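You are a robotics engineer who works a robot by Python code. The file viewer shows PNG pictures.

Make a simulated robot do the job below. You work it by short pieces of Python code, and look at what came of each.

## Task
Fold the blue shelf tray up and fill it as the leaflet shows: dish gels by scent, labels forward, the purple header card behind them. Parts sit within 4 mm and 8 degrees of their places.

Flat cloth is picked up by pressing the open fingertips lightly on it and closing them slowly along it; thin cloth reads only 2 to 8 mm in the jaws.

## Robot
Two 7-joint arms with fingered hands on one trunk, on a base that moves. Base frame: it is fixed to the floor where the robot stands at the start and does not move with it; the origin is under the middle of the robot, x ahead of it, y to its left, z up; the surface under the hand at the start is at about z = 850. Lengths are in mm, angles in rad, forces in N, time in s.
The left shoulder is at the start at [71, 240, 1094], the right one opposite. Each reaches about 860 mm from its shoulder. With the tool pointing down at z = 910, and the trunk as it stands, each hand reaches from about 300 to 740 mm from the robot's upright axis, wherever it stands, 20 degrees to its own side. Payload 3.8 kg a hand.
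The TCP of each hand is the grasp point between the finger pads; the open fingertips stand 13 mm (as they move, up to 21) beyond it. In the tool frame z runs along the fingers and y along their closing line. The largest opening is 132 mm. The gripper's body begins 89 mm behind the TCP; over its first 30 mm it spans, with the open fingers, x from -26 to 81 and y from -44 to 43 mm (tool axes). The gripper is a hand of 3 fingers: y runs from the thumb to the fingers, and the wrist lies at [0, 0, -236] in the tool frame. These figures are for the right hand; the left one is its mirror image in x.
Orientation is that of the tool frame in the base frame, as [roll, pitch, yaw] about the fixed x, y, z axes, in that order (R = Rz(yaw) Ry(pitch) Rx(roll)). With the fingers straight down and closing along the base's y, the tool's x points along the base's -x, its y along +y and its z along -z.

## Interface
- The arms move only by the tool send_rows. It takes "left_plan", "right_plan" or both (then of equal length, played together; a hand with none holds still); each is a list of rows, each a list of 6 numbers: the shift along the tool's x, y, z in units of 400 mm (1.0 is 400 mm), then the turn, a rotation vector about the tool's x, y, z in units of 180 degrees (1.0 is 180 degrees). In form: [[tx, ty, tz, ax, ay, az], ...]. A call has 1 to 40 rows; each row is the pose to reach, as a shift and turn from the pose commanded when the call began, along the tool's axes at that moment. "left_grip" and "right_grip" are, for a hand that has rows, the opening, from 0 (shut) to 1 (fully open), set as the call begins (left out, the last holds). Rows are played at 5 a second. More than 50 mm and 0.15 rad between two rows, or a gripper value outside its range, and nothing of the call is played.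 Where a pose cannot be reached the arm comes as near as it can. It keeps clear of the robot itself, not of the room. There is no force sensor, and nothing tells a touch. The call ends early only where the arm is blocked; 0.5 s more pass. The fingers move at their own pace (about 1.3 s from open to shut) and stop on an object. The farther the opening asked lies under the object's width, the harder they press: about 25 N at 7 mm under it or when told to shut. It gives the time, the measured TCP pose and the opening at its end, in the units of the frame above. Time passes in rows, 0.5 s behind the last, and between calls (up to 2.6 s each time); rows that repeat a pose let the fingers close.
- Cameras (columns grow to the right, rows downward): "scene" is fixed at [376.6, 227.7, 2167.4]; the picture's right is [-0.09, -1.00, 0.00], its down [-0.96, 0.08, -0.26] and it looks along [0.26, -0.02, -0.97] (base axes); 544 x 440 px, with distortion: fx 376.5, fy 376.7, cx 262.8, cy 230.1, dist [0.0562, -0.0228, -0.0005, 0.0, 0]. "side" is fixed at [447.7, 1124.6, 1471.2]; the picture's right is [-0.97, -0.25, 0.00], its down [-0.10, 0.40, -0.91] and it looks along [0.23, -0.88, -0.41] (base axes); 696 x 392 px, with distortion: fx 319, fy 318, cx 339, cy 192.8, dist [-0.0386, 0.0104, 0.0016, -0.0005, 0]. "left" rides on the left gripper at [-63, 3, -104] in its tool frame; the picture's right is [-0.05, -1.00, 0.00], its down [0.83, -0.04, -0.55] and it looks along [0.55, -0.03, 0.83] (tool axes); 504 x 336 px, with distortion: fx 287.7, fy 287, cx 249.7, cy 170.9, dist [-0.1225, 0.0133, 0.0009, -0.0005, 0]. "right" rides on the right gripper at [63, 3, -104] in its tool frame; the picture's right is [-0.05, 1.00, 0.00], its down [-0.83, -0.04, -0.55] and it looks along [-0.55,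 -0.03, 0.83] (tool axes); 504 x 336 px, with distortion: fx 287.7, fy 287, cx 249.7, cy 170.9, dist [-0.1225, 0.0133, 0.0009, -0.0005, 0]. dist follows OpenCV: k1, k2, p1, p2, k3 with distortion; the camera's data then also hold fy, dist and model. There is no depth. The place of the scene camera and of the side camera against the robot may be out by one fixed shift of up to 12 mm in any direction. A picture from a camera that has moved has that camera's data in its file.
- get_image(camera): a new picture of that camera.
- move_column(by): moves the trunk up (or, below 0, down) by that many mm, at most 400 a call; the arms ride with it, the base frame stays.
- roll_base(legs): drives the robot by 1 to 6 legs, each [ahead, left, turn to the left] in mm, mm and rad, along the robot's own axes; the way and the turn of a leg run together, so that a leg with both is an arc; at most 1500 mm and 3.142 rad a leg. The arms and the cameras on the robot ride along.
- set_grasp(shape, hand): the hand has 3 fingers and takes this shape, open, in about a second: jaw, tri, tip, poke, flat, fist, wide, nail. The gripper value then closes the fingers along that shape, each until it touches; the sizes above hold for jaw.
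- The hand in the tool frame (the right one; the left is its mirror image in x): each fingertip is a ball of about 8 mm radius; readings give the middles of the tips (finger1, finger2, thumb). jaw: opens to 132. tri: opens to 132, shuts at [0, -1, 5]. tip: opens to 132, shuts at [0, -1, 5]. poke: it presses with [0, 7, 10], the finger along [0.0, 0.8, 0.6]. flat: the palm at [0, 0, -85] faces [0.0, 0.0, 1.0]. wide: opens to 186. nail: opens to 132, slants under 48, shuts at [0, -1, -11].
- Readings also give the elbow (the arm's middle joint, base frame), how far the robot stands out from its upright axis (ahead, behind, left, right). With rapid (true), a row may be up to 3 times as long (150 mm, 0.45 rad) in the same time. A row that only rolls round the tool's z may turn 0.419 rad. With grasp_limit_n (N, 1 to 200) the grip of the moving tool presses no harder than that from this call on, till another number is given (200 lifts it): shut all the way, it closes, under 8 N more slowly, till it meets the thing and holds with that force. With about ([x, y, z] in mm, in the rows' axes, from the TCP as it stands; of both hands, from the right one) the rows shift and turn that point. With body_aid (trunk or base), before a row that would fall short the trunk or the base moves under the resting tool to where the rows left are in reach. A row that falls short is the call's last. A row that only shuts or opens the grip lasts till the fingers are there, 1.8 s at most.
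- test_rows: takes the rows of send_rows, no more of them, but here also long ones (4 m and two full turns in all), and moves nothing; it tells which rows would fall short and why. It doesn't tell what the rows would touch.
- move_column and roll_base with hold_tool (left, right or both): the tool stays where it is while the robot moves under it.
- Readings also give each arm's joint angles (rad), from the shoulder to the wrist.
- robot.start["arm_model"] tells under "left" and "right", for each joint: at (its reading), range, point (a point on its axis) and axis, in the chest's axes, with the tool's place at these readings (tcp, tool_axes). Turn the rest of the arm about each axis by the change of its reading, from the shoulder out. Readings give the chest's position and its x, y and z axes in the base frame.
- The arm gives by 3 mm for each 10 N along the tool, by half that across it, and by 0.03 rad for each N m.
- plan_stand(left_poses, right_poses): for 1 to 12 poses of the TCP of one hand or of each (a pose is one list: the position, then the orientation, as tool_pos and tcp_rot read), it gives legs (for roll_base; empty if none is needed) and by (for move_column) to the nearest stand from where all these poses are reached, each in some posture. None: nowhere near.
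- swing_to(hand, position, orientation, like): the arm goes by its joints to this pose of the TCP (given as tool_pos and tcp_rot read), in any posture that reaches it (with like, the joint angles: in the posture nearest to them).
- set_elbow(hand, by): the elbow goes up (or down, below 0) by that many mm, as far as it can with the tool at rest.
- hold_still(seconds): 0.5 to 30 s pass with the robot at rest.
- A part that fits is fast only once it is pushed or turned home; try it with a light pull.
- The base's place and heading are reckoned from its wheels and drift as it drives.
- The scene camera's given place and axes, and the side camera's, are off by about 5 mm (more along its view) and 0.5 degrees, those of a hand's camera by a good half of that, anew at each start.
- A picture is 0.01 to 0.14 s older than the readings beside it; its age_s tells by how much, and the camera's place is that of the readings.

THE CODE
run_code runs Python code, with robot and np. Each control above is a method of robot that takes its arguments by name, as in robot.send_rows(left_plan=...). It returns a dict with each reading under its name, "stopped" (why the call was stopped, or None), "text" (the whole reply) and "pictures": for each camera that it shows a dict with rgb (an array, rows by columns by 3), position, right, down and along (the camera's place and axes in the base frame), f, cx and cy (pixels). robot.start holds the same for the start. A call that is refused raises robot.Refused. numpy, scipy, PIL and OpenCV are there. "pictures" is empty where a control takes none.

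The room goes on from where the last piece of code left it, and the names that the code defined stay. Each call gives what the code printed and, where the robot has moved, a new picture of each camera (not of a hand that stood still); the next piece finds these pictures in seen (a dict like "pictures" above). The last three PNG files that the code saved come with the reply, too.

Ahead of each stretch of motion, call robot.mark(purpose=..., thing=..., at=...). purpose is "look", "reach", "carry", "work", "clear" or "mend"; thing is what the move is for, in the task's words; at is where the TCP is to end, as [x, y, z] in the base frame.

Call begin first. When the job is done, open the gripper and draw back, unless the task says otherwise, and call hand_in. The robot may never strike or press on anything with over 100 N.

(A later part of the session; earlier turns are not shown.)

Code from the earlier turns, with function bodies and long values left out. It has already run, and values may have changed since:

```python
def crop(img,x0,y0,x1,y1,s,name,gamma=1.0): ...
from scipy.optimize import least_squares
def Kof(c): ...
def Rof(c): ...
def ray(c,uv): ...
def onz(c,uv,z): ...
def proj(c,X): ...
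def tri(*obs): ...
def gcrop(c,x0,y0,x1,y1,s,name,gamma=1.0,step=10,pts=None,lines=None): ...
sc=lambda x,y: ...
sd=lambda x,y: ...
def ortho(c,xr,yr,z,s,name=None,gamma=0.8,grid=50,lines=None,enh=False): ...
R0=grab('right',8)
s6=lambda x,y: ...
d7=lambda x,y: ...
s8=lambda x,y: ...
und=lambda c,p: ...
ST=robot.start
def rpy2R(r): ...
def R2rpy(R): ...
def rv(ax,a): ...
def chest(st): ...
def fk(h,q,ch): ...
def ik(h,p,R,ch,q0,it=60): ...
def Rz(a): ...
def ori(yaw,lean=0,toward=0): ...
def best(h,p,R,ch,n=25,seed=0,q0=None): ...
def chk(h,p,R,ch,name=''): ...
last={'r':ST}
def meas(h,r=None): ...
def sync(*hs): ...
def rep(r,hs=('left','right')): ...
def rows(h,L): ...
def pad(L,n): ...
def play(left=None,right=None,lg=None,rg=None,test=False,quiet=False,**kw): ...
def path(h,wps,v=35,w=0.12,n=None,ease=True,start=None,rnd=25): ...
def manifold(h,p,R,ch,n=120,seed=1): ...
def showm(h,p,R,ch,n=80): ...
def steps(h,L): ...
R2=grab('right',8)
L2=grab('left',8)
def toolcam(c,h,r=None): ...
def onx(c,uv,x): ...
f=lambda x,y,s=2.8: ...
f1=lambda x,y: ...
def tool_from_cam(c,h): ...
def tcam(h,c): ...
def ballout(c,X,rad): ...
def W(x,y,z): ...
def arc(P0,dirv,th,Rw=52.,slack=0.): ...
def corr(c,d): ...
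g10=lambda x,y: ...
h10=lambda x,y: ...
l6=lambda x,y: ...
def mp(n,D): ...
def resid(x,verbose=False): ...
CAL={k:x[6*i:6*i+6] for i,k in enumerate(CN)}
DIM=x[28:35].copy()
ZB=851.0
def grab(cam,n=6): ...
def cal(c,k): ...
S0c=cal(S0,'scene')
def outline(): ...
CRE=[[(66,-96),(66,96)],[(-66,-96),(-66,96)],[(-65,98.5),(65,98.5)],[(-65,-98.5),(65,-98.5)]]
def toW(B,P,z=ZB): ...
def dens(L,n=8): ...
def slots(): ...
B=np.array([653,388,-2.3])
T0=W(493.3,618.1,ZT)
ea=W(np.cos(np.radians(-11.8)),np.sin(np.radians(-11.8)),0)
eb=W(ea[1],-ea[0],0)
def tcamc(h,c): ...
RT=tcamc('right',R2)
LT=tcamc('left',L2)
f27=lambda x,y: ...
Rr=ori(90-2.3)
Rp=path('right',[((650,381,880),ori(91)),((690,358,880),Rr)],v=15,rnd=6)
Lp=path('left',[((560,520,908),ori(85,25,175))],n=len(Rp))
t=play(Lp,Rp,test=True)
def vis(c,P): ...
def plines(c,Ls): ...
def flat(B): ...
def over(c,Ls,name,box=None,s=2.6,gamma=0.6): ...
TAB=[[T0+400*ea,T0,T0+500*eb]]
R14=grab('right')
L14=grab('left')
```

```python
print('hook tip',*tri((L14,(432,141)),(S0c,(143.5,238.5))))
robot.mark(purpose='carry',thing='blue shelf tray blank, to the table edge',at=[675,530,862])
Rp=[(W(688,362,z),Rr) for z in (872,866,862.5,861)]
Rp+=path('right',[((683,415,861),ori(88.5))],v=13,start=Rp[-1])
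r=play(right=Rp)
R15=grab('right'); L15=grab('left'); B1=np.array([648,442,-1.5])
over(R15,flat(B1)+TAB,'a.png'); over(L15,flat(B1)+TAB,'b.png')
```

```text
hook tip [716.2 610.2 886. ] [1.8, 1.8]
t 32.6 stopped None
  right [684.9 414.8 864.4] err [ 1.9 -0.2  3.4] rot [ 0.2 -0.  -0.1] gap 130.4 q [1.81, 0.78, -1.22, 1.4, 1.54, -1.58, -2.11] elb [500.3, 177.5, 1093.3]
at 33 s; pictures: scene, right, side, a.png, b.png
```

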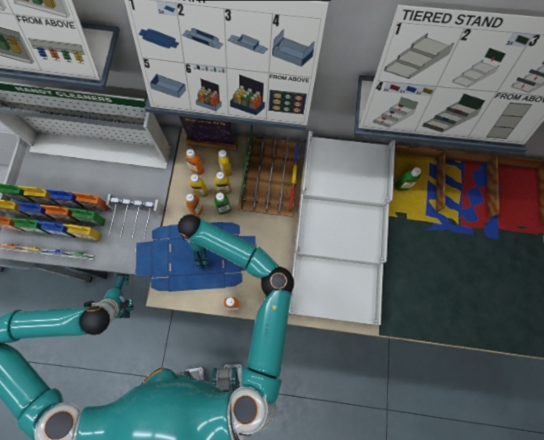

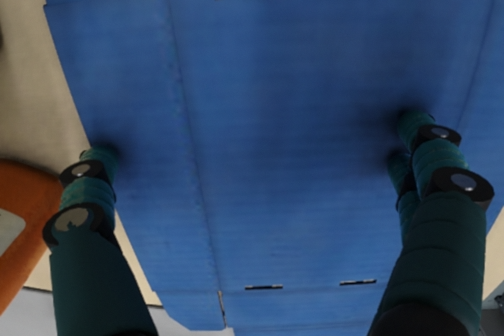

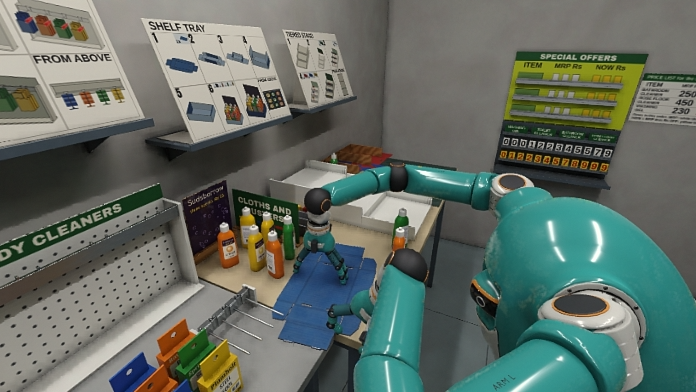

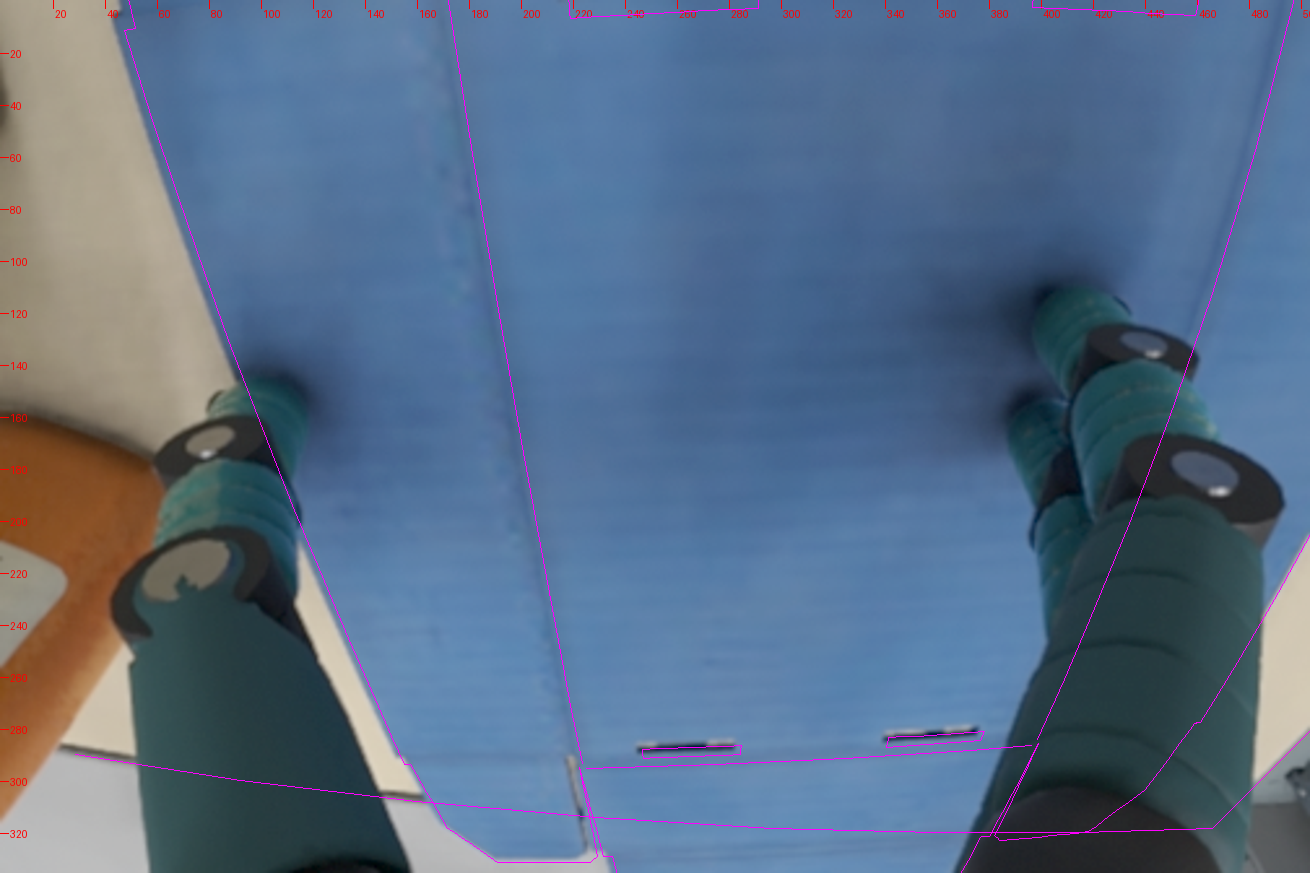

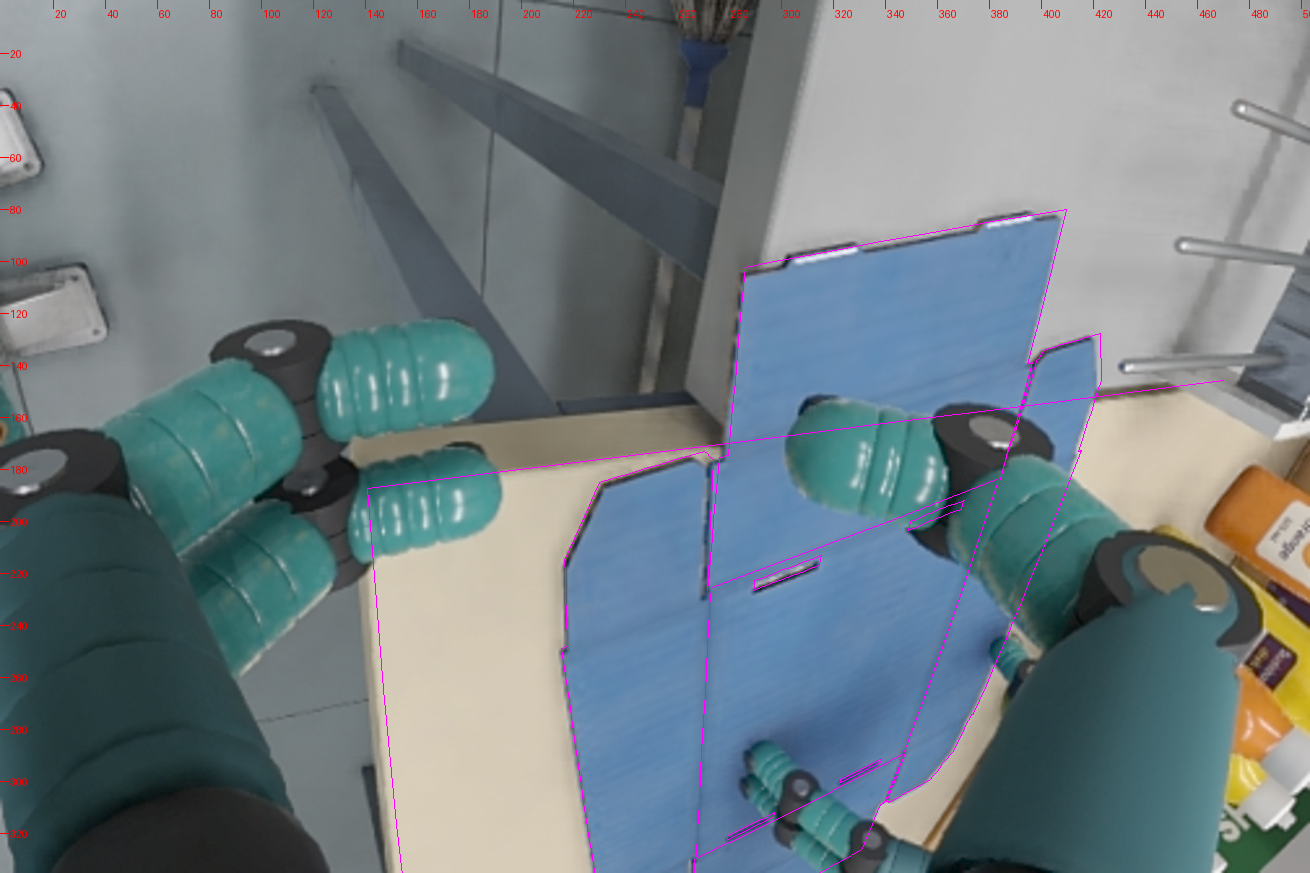

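```python
Rr=ori(90)
Rp=path('right',[((671,547,861),Rr)],v=16)
Rl=ori(90,26,180)
Lp=path('left',[((534,650,878),Rl)],n=len(Rp))
t=play(Lp,Rp,test=True)
if t['text'].startswith('every'):
    r=play(Lp,Rp)
    R16=grab('right'); L16=grab('left'); B1=np.array([636,570,0])
    over(R16,flat(B1)+TAB,'a.png'); over(L16,flat(B1)+TAB,'b.png')
```

```text
every row is in reach
left fingertips at the last pose, as now bent (base frame): [[502.0, 662.0, 875.0], [502.0, 638.0, 875.0], [557.0, 650.0, 904.0]]
right fingertips at the last pose, as now bent (base frame): [[598.0, 535.0, 857.0], [598.0, 559.0, 857.0], [747.0, 547.0, 858.0]]
t 35.1 stopped None
  left [534.7 648.4 877.4] err [ 0.7 -1.6 -0.6] rot [-0.1  0.1 -0.1] gap 47.2 q [1.59, 1.12, -1.11, 2.47, -2.08, 1.66, 1.67] elb [442.1, 946.9, 1083.1]
  right [672.4 548.3 866. ] err [1.4 1.3 5. ] rot [0.1 0.  0. ] gap 131.7 q [1.92, 0.44, -1.25, 1.15, 1.51, -1.59, -2.02] elb [513.9, 293.6, 1094.9]
at 35 s; pictures: scene, right, left, side, a.png, b.png
```

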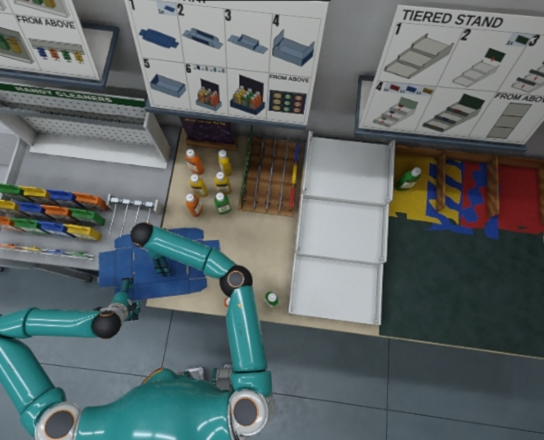

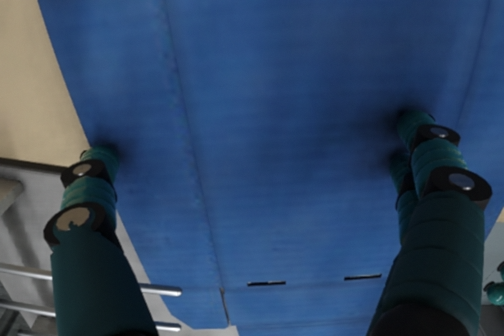

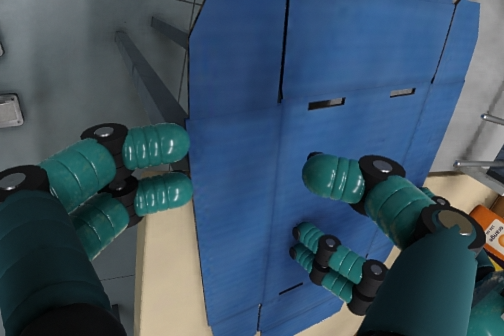

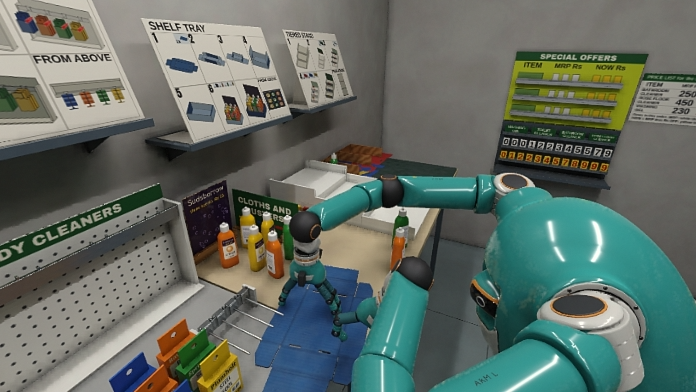

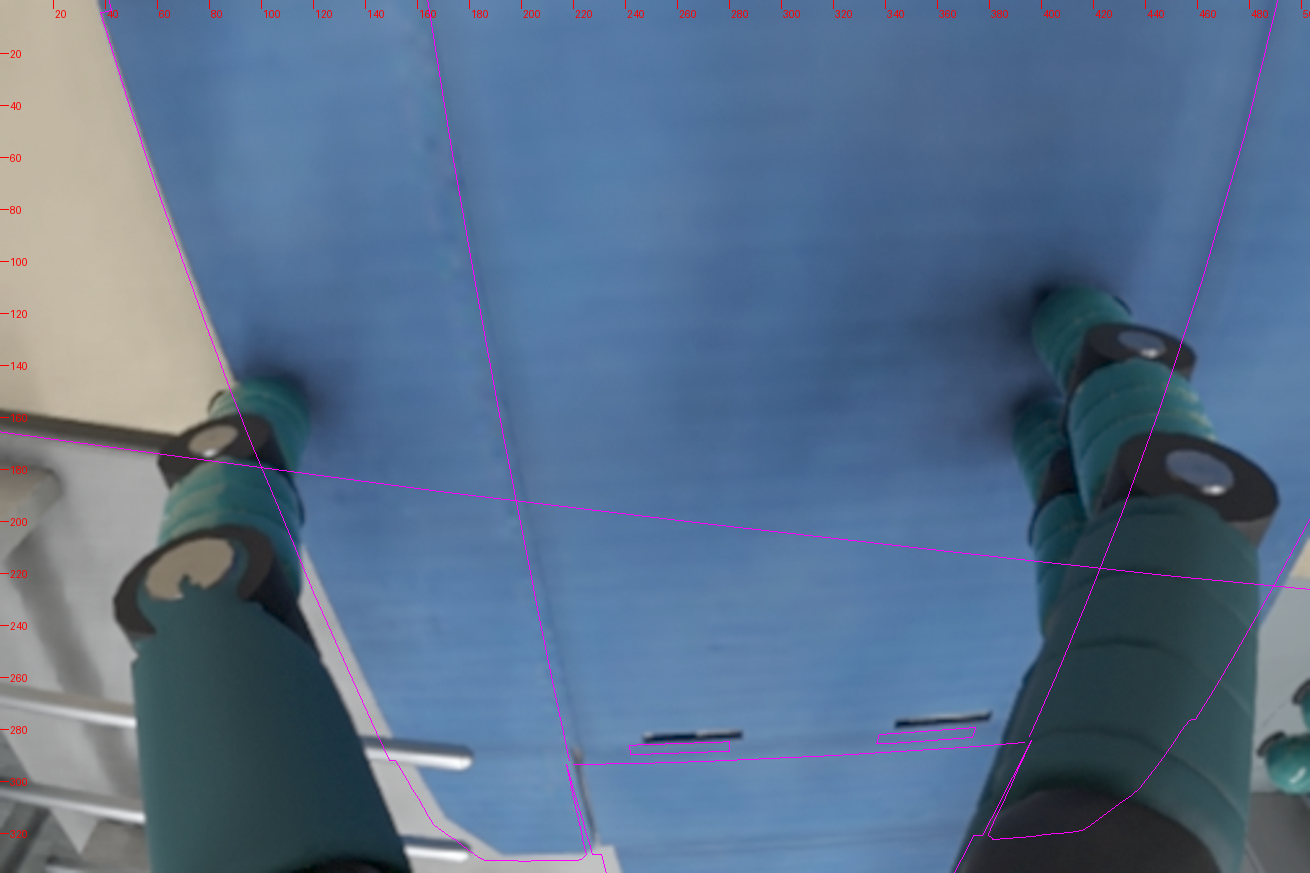

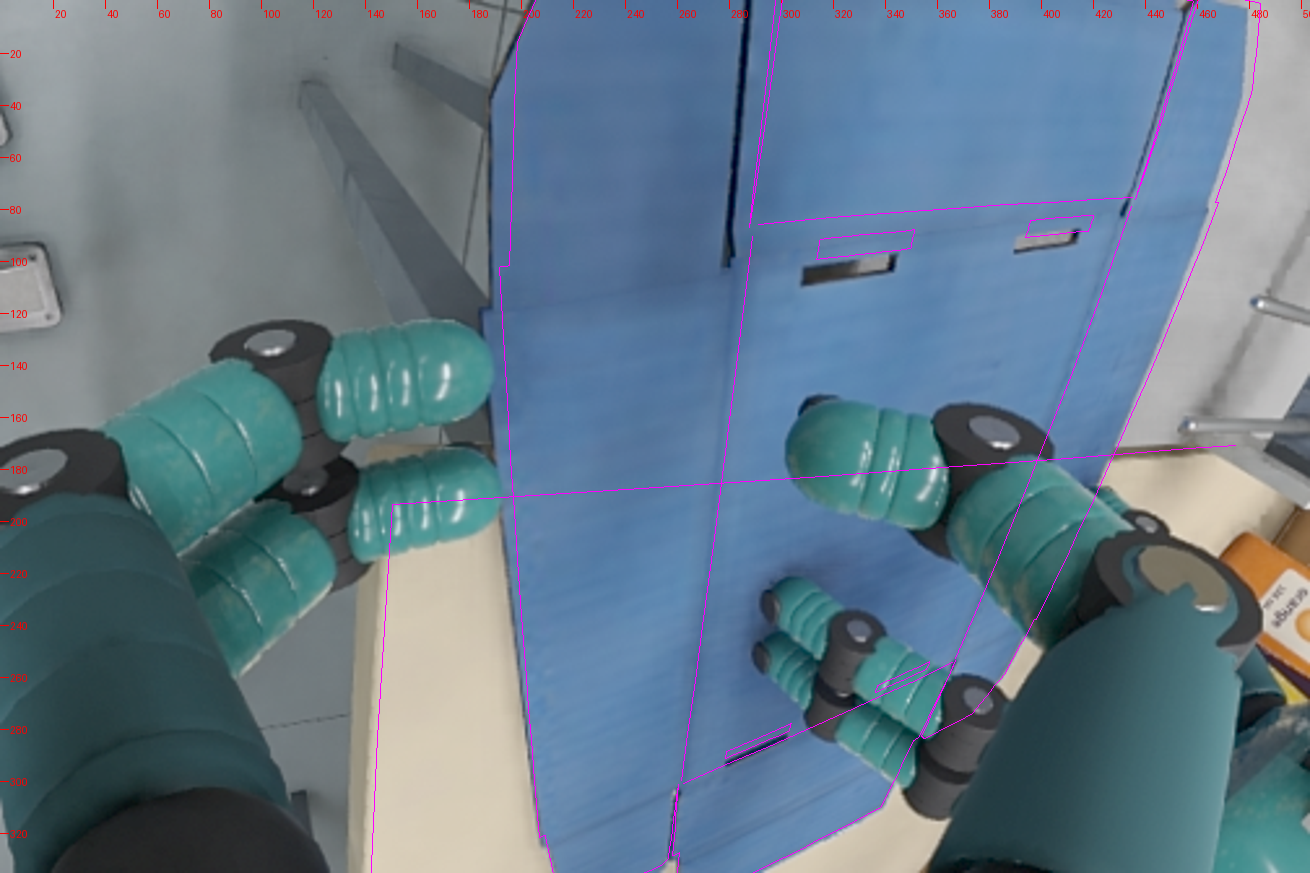

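```python
def fitB(obs,B0):
    def res(b): return np.concatenate([proj(c,toW(b,mp(n,DIM)))-np.array(uv) for c,o in obs for n,uv in o.items()])
    s=least_squares(res,B0); print('fit',np.round(s.x,2).tolist(),'rms',np.round(np.sqrt((s.fun**2).mean()),2)); return s.x
oL={'sFLo':(307.7,105.7),'sFLi':(343.8,100),'sBLi':(389.7,93.6),'sBLo':(414.3,90.2),'wFL':(185.5,118),'wFR':(208,324.3)}
oR={'sBLo':(247,283.2),'sBLi':(284.5,281.5),'sFLi':(343.7,277.5),'sFLo':(380.5,274.8)}
fitB([(R16,oR)],B1); B=fitB([(L16,oL)],B1)
def wallball(B,side,v,th,rad=41.,off=10.6,hinge=66.):
    """centre of a fingertip ball that pushes a long wall (side -1 front, +1 back) to angle th"""
    t=np.radians(th); u=side*(hinge+rad*np.cos(t)+off*np.sin(t)); z=rad*np.sin(t)-off*np.cos(t)
    return toW(B,(u,v,z))
Rl=ori(90+B[2],26,180+B[2]); tipL=W(0,30.5,-11)
tcp=lambda ball,R,tip: ball-R@tip
vv=82
P1=tcp(toW(B,(-118.4-12,vv,-2)),Rl,tipL); P2=tcp(toW(B,(-118.4-11,vv,-13.5)),Rl,tipL); P3=tcp(toW(B,(-107.5,vv,-13.5)),Rl,tipL)
print(P1,P2,P3,'thumb',P3+Rl@W(0,-32,-11.7))
print('right finger',P2+Rl@W(12,30.5,-11),'its knuckle',P2+Rl@W(12,51,-20), 'b dist',(P2+Rl@W(12,51,-20)-T0)@eb,(P2+Rl@W(12,30.5,-11)-T0)@eb)
Lp=path('left',[(P1,Rl),(P2,Rl),(P3,Rl)],v=8,rnd=4)
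Lp+=[(tcp(wallball(B,-1,vv,t),Rl,tipL),Rl) for t in (3,10,20,30,40)]
print(len(Lp)); play(Lp,test=True)
```

```text
fit [634.19, 563.44, 1.06] rms 0.44
fit [634.53, 565.41, 1.28] rms 0.46
[534.6 645.2 852.5] [535.6 645.2 841. ] [557.5 645.7 841. ] thumb [581.1 646.2 865.5]
right finger [503.6 632.5 837.5] its knuckle [481.2 632.  836.6] b dist -11.14418666236222 -16.20582485439892
15
every row is in reach
left fingertips at the last pose, as now bent (base frame): [[528.0, 657.0, 870.0], [529.0, 633.0, 870.0], [584.0, 646.0, 898.0]]
at 35 s; pictures: scene, side
```

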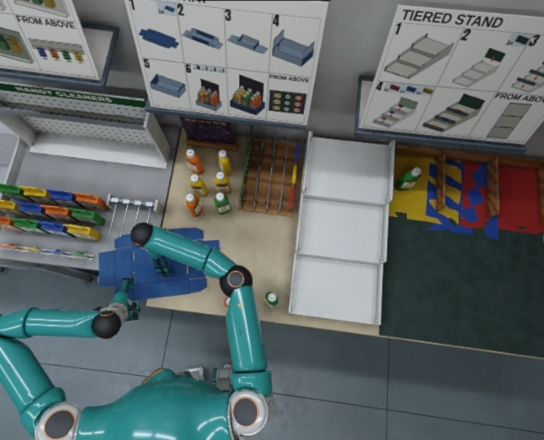

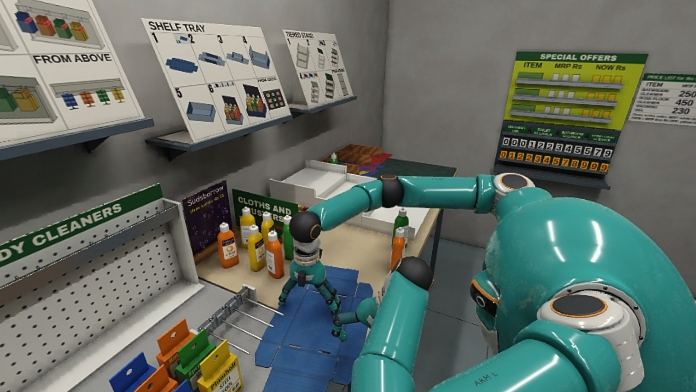

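```python
vv=84
robot.mark(purpose='work',thing='front wall of the blue shelf tray',at=list(tcp(wallball(B,-1,vv,115),Rl,tipL)))
P1=tcp(toW(B,(-118.4-12.5,vv,-2)),Rl,tipL); P2=tcp(toW(B,(-118.4-11.5,vv,-14)),Rl,tipL); P3=tcp(toW(B,(-107.5,vv,-14)),Rl,tipL)
Lp=path('left',[(P1,Rl),(P2,Rl),(P3,Rl)],v=8,rnd=4)
Lp+=[(tcp(wallball(B,-1,vv,t),Rl,tipL),Rl) for t in (3,10,20,30,40,50)]
r=play(Lp); print(r['right_tool_pos'],r['left_fingertips'])
def tray(B,af=0,ab=0,ears=(0,0,0,0),endL=(0,0,0),endR=(0,0,0),z=ZB):
    Ls=[[(66,-98),(66,98),(-66,98),(-66,-98),(66,-98)]]+slots(); Ls=[np.c_[np.array(L,float),np.zeros(len(L))] for L in Ls]
    for side,a,es in ((-1,af,ears[:2]),(1,ab,ears[2:])):
        t=np.radians(a); d=W(side*np.cos(t),0,np.sin(t)); nrm=W(-side*np.sin(t),0,np.cos(t)); o=W(side*66,0,0); ey=W(0,1,0)
        Ls.append(np.array([o+95.6*ey,o+95.6*ey+52.4*d,o-95.6*ey+52.4*d,o-95.6*ey]))
        for s,e in zip((1,-1),es):
            e=np.radians(e); g=s*ey*np.cos(e)+nrm*np.sin(e); oo=o+s*95.6*ey
            Ls.append(np.array([oo+p*d+q*g for p,q in ((2,0),(1,56),(4,60),(36,60),(48,36),(50.5,0))]))
    for s,an in ((1,endL),(-1,endR)):
        p=W(0,s*98.5,0); t=0
        for a,l,w0,w1 in zip(an,(52,7,51.7),(65,62,62),(65,62,60)):
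            t+=np.radians(a); q=p+l*W(0,s*np.cos(t),np.sin(t))
            Ls.append(np.array([p+W(w0,0,0),q+W(w1,0,0),q-W(w1,0,0),p-W(w0,0,0)])); p=q
    return [toW(B,L,z) for L in Ls]
R17=grab('right'); L17=grab('left')
over(R17,tray(B,50),'a.png'); over(L17,tray(B,50),'b.png')
```

```text
t 38.8 stopped None
  left [561.3 648.7 879. ] err [-3.1  0.8 -0.1] rot [ 0.1 -0.2 -0.1] gap 49.3 q [1.6, 1.11, -1.11, 2.38, -2.08, 1.64, 1.62] elb [445.1, 946.1, 1079.9]
[672.9, 548.9, 869.0] [[-11.9, 32.0, -9.7], [12.3, 33.2, -9.1], [0.4, -32.0, -11.7]]
at 39 s; pictures: scene, right, left, side, a.png, b.png
```

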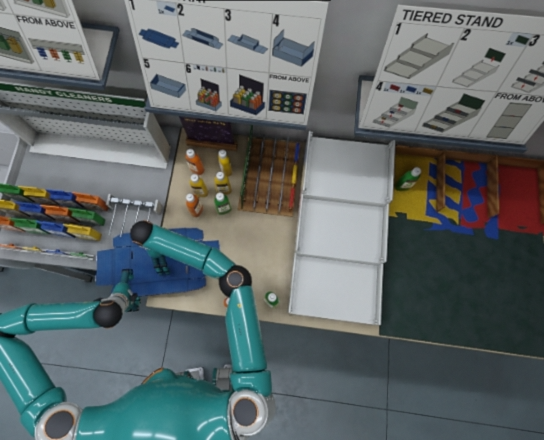

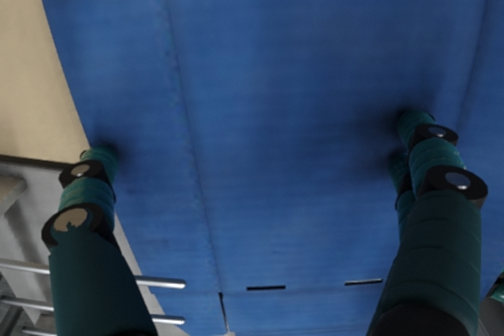

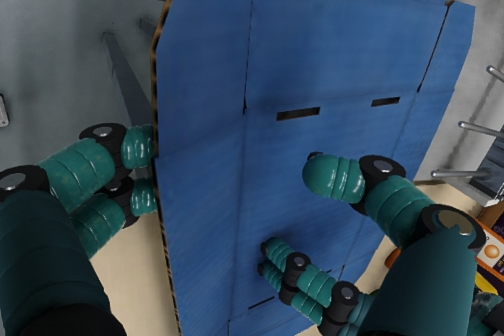

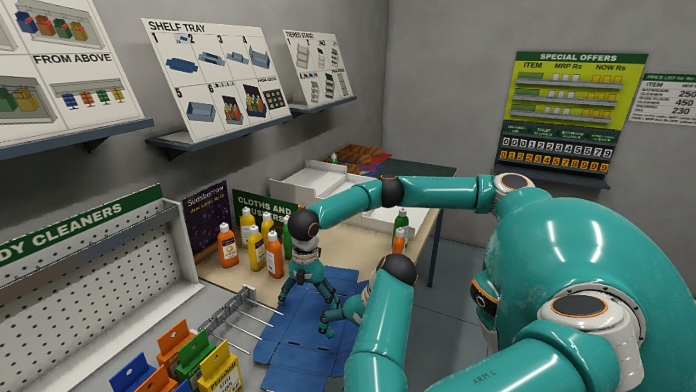

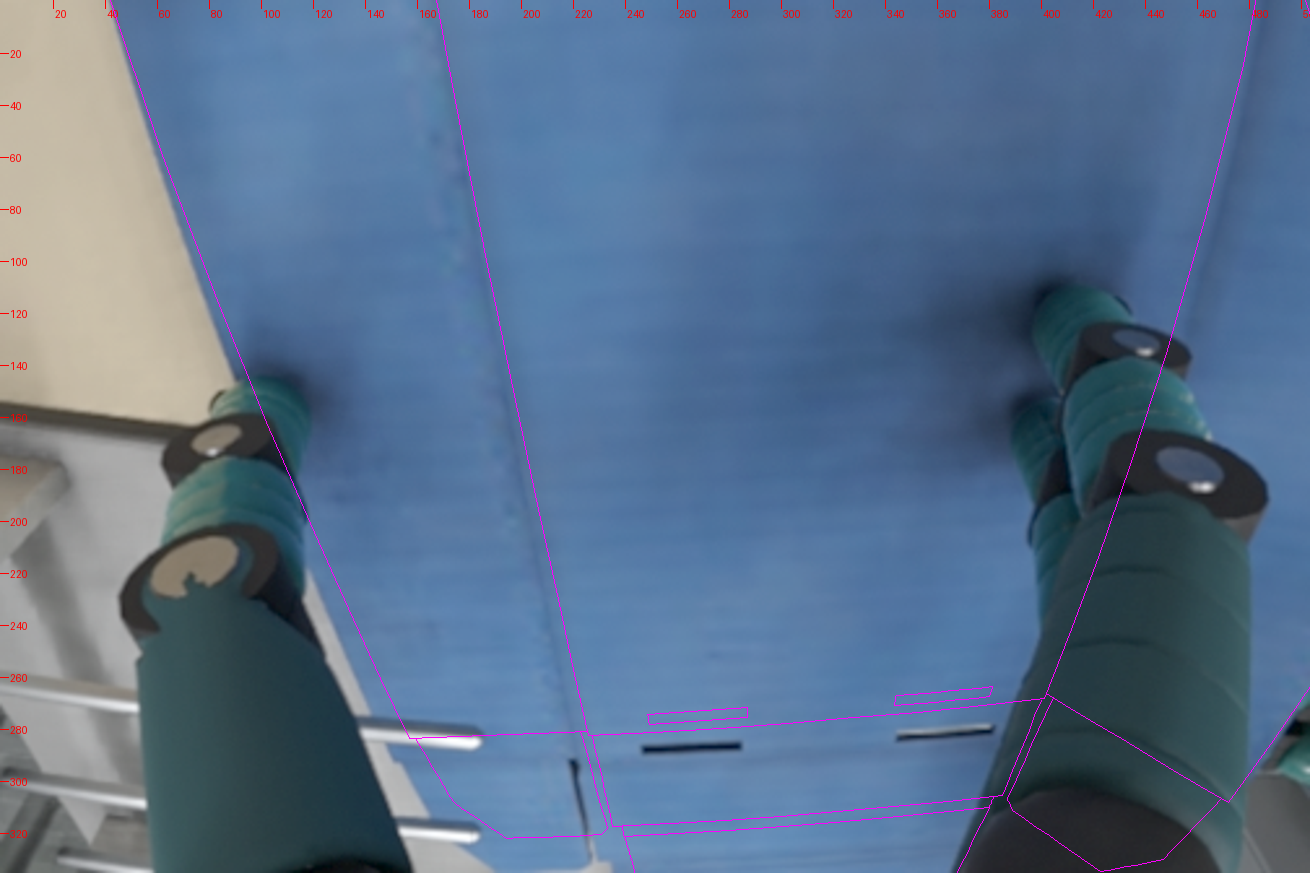

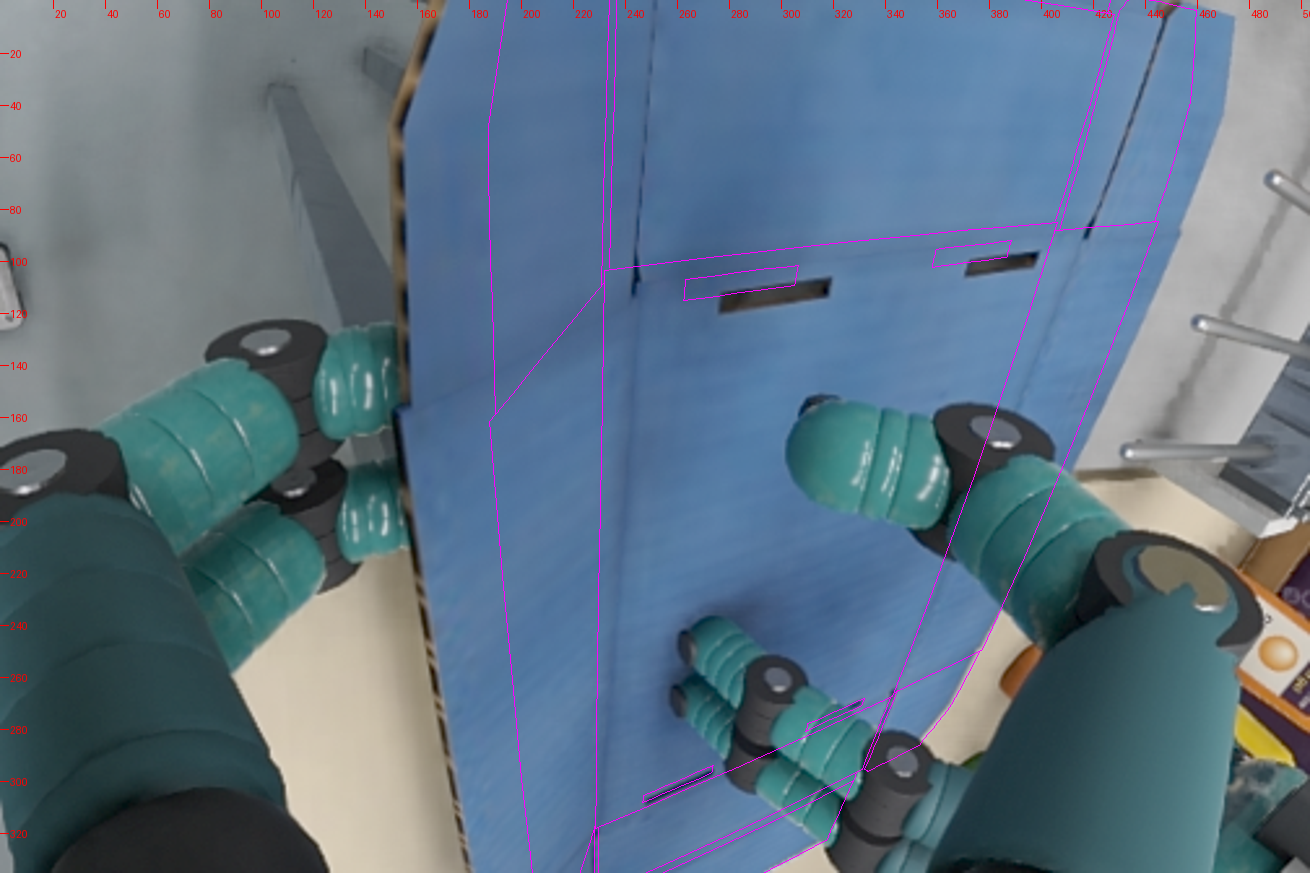

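```python
def pose6(b):
    return W(b[0],b[1],b[3]), Rz(b[2])@rv([1,0,0],np.radians(b[4]))@rv([0,1,0],np.radians(b[5]))
def mpa(n,A):
    if n[0]=='w':
        side={'F':-1,'B':1}[n[1]]; t=np.radians(A[n[1]]); return W(side*(66+52.4*np.cos(t)),{'L':1,'R':-1}[n[2]]*95.6,52.4*np.sin(t))
    return mp(n,DIM)
def fit6(obs,b0,A0,freeA,flatp=False):
    def res(x):
        C,R=pose6(x[:6]); A=dict(A0); A.update(zip(freeA,x[6:]))
        e=np.concatenate([proj(c,C+R@mpa(n,A))-np.array(uv) for c,o in obs for n,uv in o.items()])
        return np.r_[e,(x[3:6]-[ZB,0,0])*(30 if flatp else 0.01)]
    s=least_squares(res,np.r_[b0,[A0[k] for k in freeA]]); print('fit',np.round(s.x,1).tolist(),'rms',np.round(np.sqrt((s.fun[:-3]**2).mean()),2)); return s.x
g=lambda x,y,s=2.6:((x+.5)/s-.5,(y+.5)/s-.5)
oL={'sFLo':g(720,303),'sFLi':g(830,287),'sBLi':g(965,269),'sBLo':g(1038,259),'sFRo':g(646,801),'sFRi':g(713,771),'wFL':g(397,411),'wBL':g(1181,231)}
oR={'sBLo':g(643,750),'sBLi':g(741,746),'sFLi':g(896,738),'sFLo':g(994,730),'wBL':g(393,762)}
xx=fit6([(L17,oL),(R17,oR)],[*B,ZB,0,0],{'F':30,'B':0},['F','B'])
```

```text
fit [635.1, 566.5, 0.5, 856.6, 2.7, 1.2, 26.1, 0.4] rms 0.75
at 39 s; pictures: none, as the robot has not moved
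```

```python
Lp=[(tcp(wallball(B,-1,v_,t,rad=42),Rl,tipL),Rl) for t,v_ in ((58,82),(66,79),(74,76),(82,73),(90,70))]
r=play(Lp); print(r['right_tool_pos'],r['left_fingertips'])
R18=grab('right'); L18=grab('left')
over(R18,tray(B,80),'a.png'); over(L18,tray(B,80),'b.png')
```

```text
t 40.8 stopped None
  left [587.6 635.4 897.8] err [-1.   1.   1.3] rot [ 0.2 -0.  -0.2] gap 42.7 q [1.66, 1.06, -1.09, 2.28, -2.03, 1.65, 1.56] elb [453.9, 933.6, 1088.2]
[672.2, 547.8, 866.8] [[-12.3, 29.0, -10.8], [11.6, 30.0, -11.1], [0.4, -32.0, -11.7]]
at 41 s; pictures: scene, right, left, side, a.png, b.png
```

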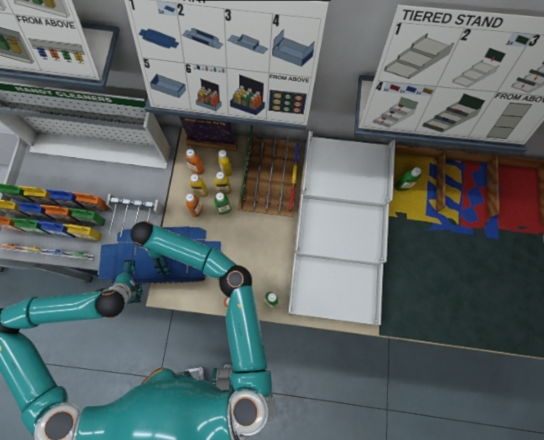

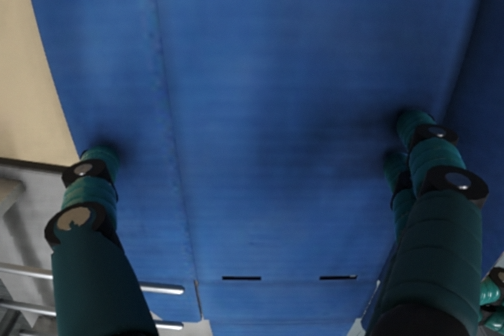

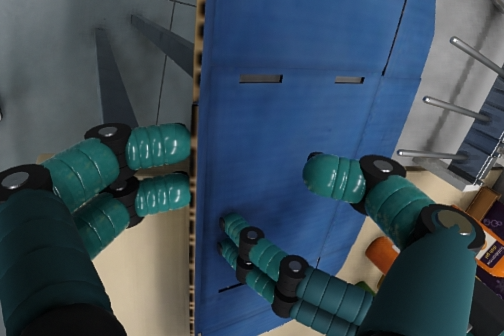

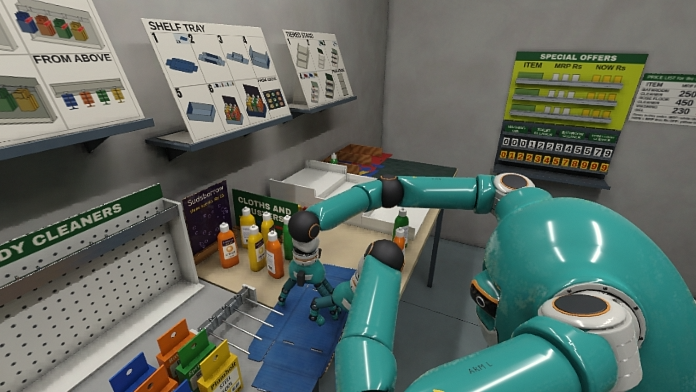

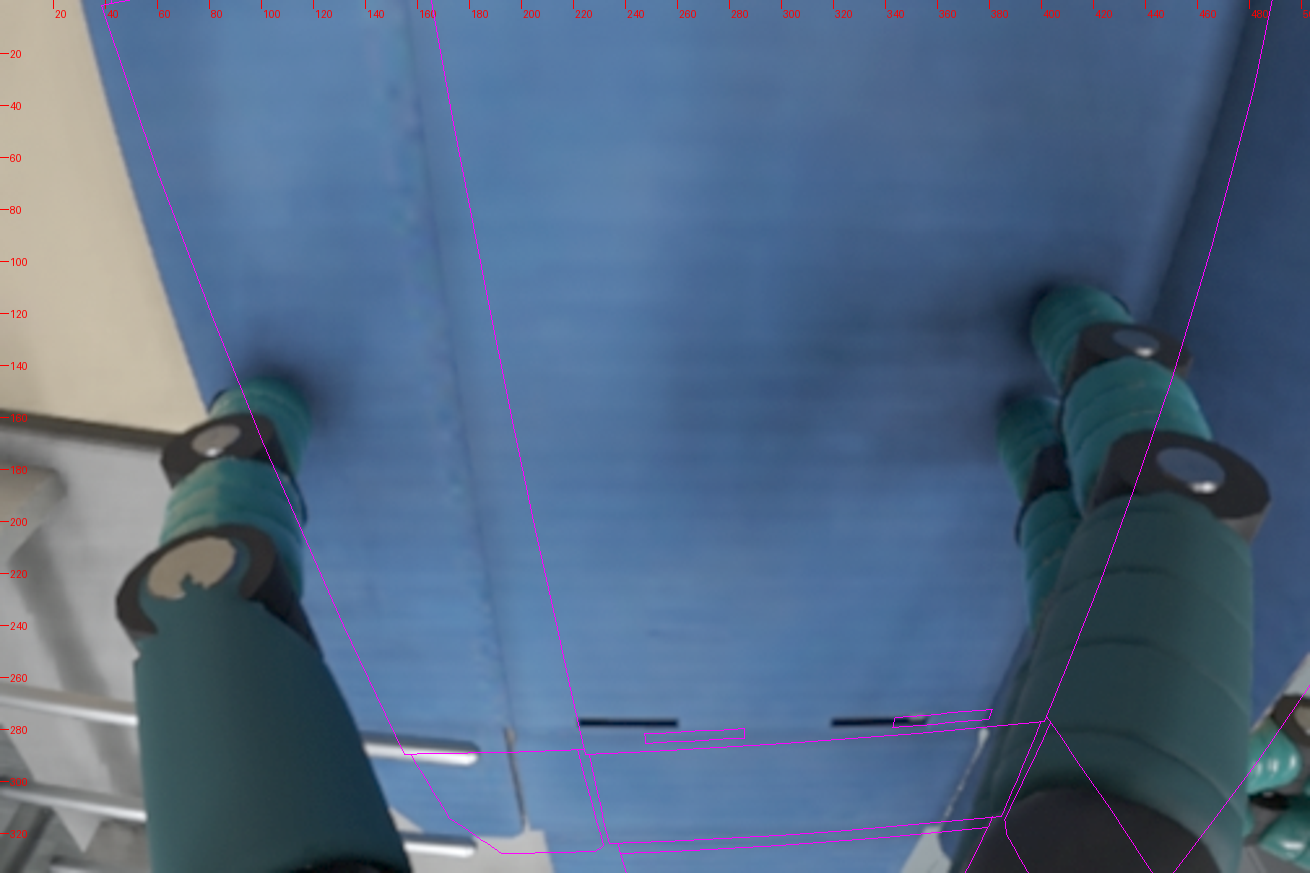

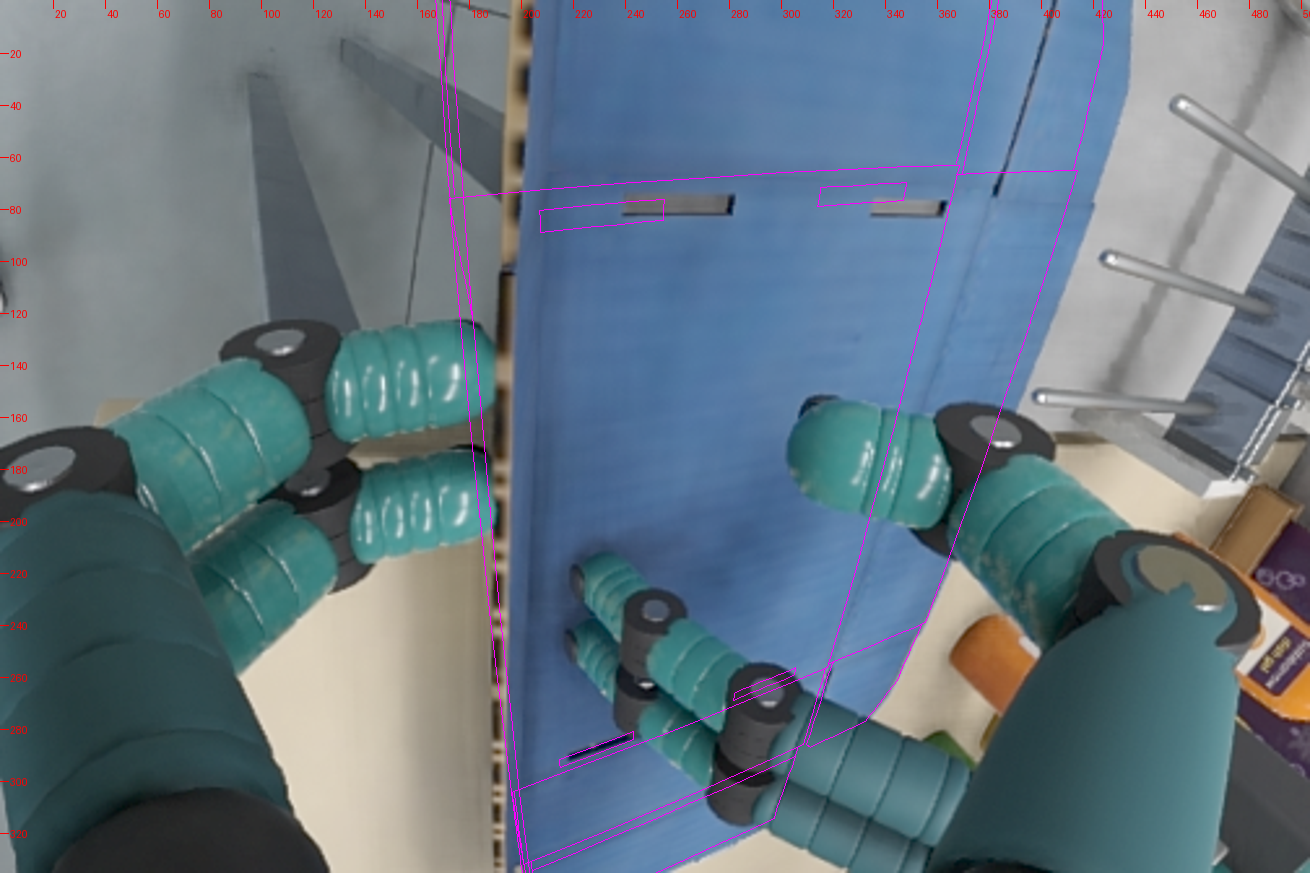

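```python
oL={'sFLo':g(623,205),'sFLi':g(734,204),'sBLi':g(871,208),'sBLo':g(946,208),'sFRo':g(567,758),'sFRi':g(633,735),'wFL':g(513,273),'wBL':g(1094,204)}
oR={'sBLo':g(578,722),'sBLi':g(678,723),'sFLi':g(832,723),'sFLo':g(927,720)}
xx=fit6([(L18,oL),(R18,oR)],[*B,ZB,0,0],{'F':70,'B':0},['F'])
B=xx[:3]
print((np.array(r['right_tool_pos'])-toW(B,(0,0)))@Rz(B[2]), (np.array(r['left_tool_pos'])-toW(B,(0,0)))@Rz(B[2]))
print(r['right_fingertips'])
```

```text
fit [644.6, 563.5, -3.6, 850.3, -0.0, 0.7, 65.8] rms 0.75
[ 28.5 -13.9  15.8] [-61.4  68.2  46.8]
[[12.4, 74.7, 6.7], [-12.6, 72.3, 6.4], [-0.2, -75.4, 3.8]]
at 41 s; pictures: none, as the robot has not moved
```

```python
Rl=ori(90+B[2],26,180+B[2])
Lp=path('left',[(tcp(toW(B,(-108,64,30)),Rl,tipL),Rl),(tcp(toW(B,(-121,46,21)),Rl,tipL),Rl)],v=11,rnd=8)
t=play(Lp,test=True)
if t['text'].startswith('every'):
    r=play(Lp); print(r['right_tool_pos'],r['left_fingertips'])
    R19=grab('right'); L19=grab('left')
    over(R19,tray(B,50),'a.png'); over(L19,tray(B,50),'b.png')
```

```text
every row is in reach
left fingertips at the last pose, as now bent (base frame): [[528.0, 629.0, 873.0], [526.0, 605.0, 873.0], [582.0, 613.0, 901.0]]
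t 42.5 stopped None
  left [559.3 613.9 875.5] err [ 0.4 -1.   0. ] rot [0.1 0.1 0.1] gap 42.9 q [1.64, 1.02, -1.14, 2.35, -2.09, 1.64, 1.6] elb [459.8, 918.7, 1075.8]
[671.4, 547.4, 865.1] [[-13.0, 31.5, -9.8], [12.3, 29.2, -10.6], [0.4, -32.0, -11.7]]
at 42 s; pictures: scene, left, side, a.png, b.png
```

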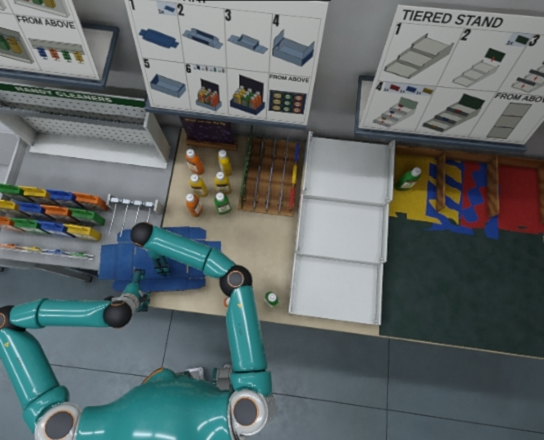

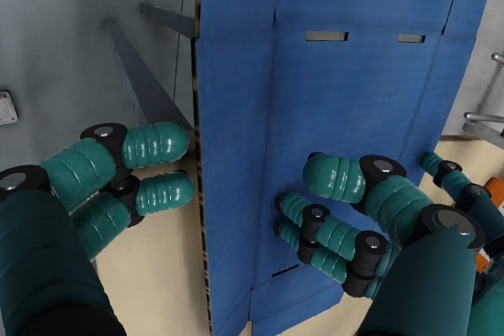

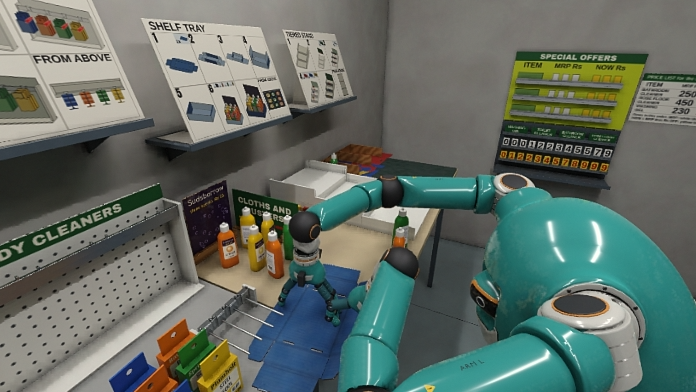

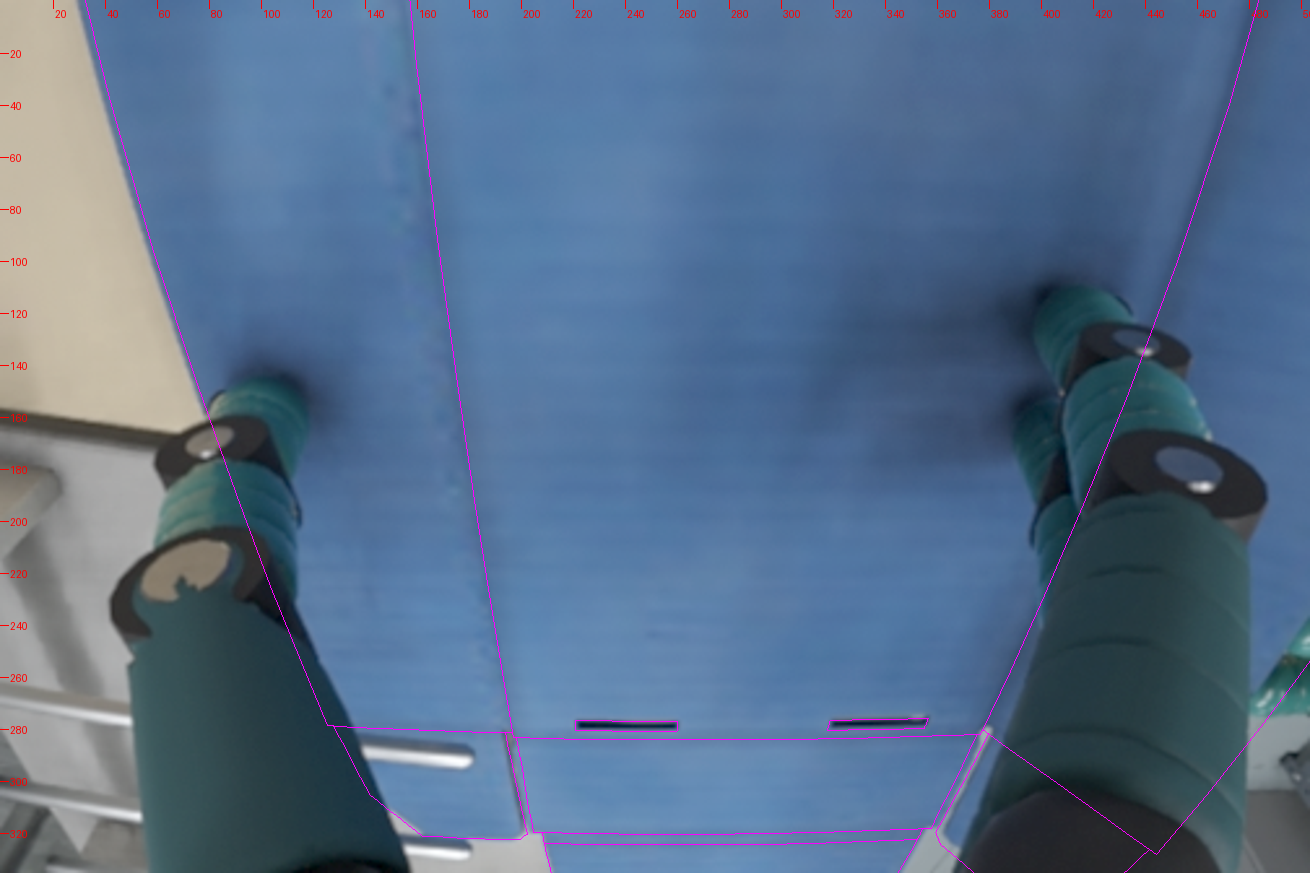

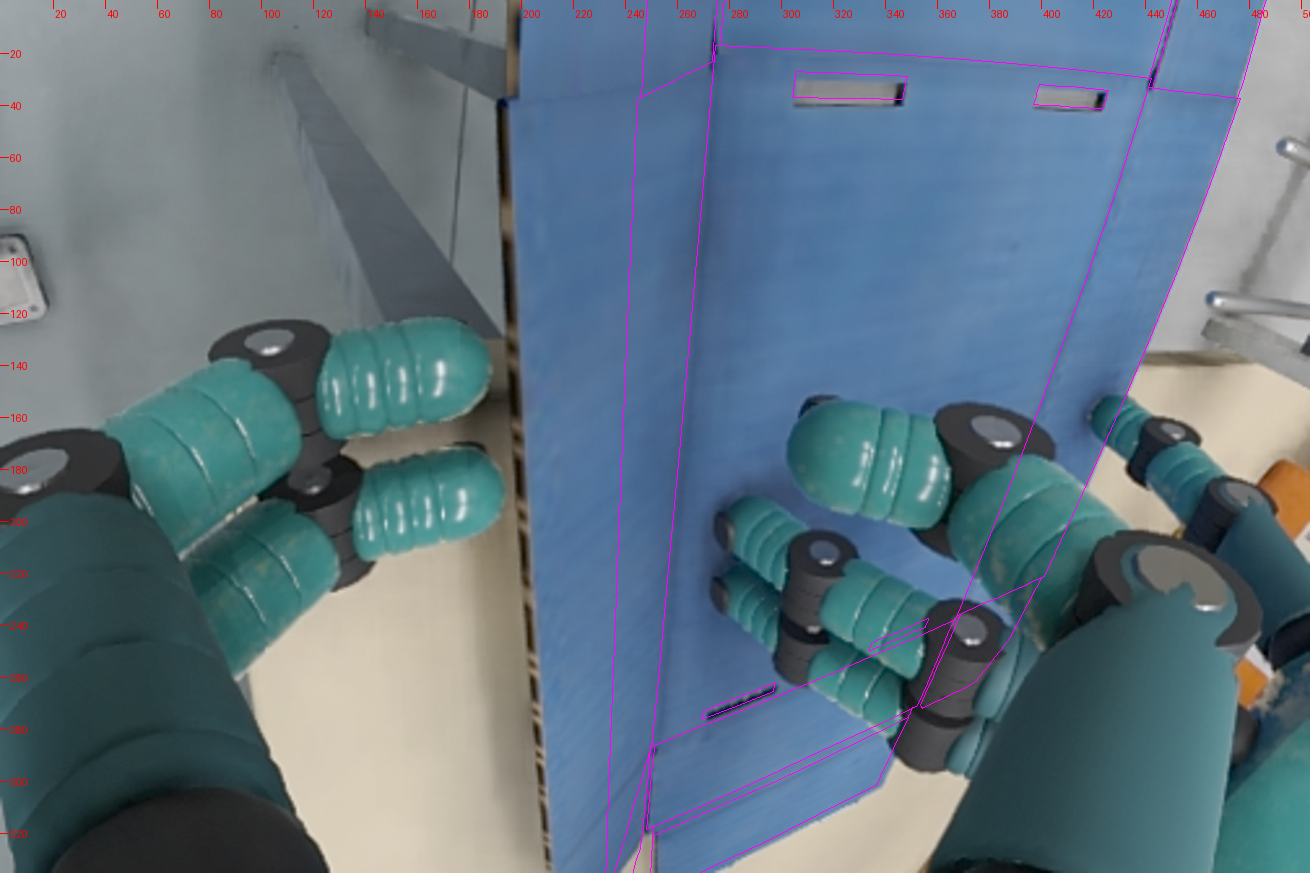

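```python
oL={'sFLo':g(794,92),'sFLi':g(906,94),'sBLi':g(1036,98),'sBLo':g(1107,101),'sFRo':g(706,716),'sFRi':g(775,687),'wFL':g(509,102),'wBL':g(1240,100)}
xx=fit6([(L19,oL)],[*B,ZB,0,0],{'F':30,'B':0},['F'],flatp=True)
over(L19,tray(xx[:3],xx[6]),'b.png')
```

```text
fit [645.5, 562.3, -3.2, 851.0, 0.0, -0.0, 31.3] rms 0.37
at 42 s; pictures: b.png
```

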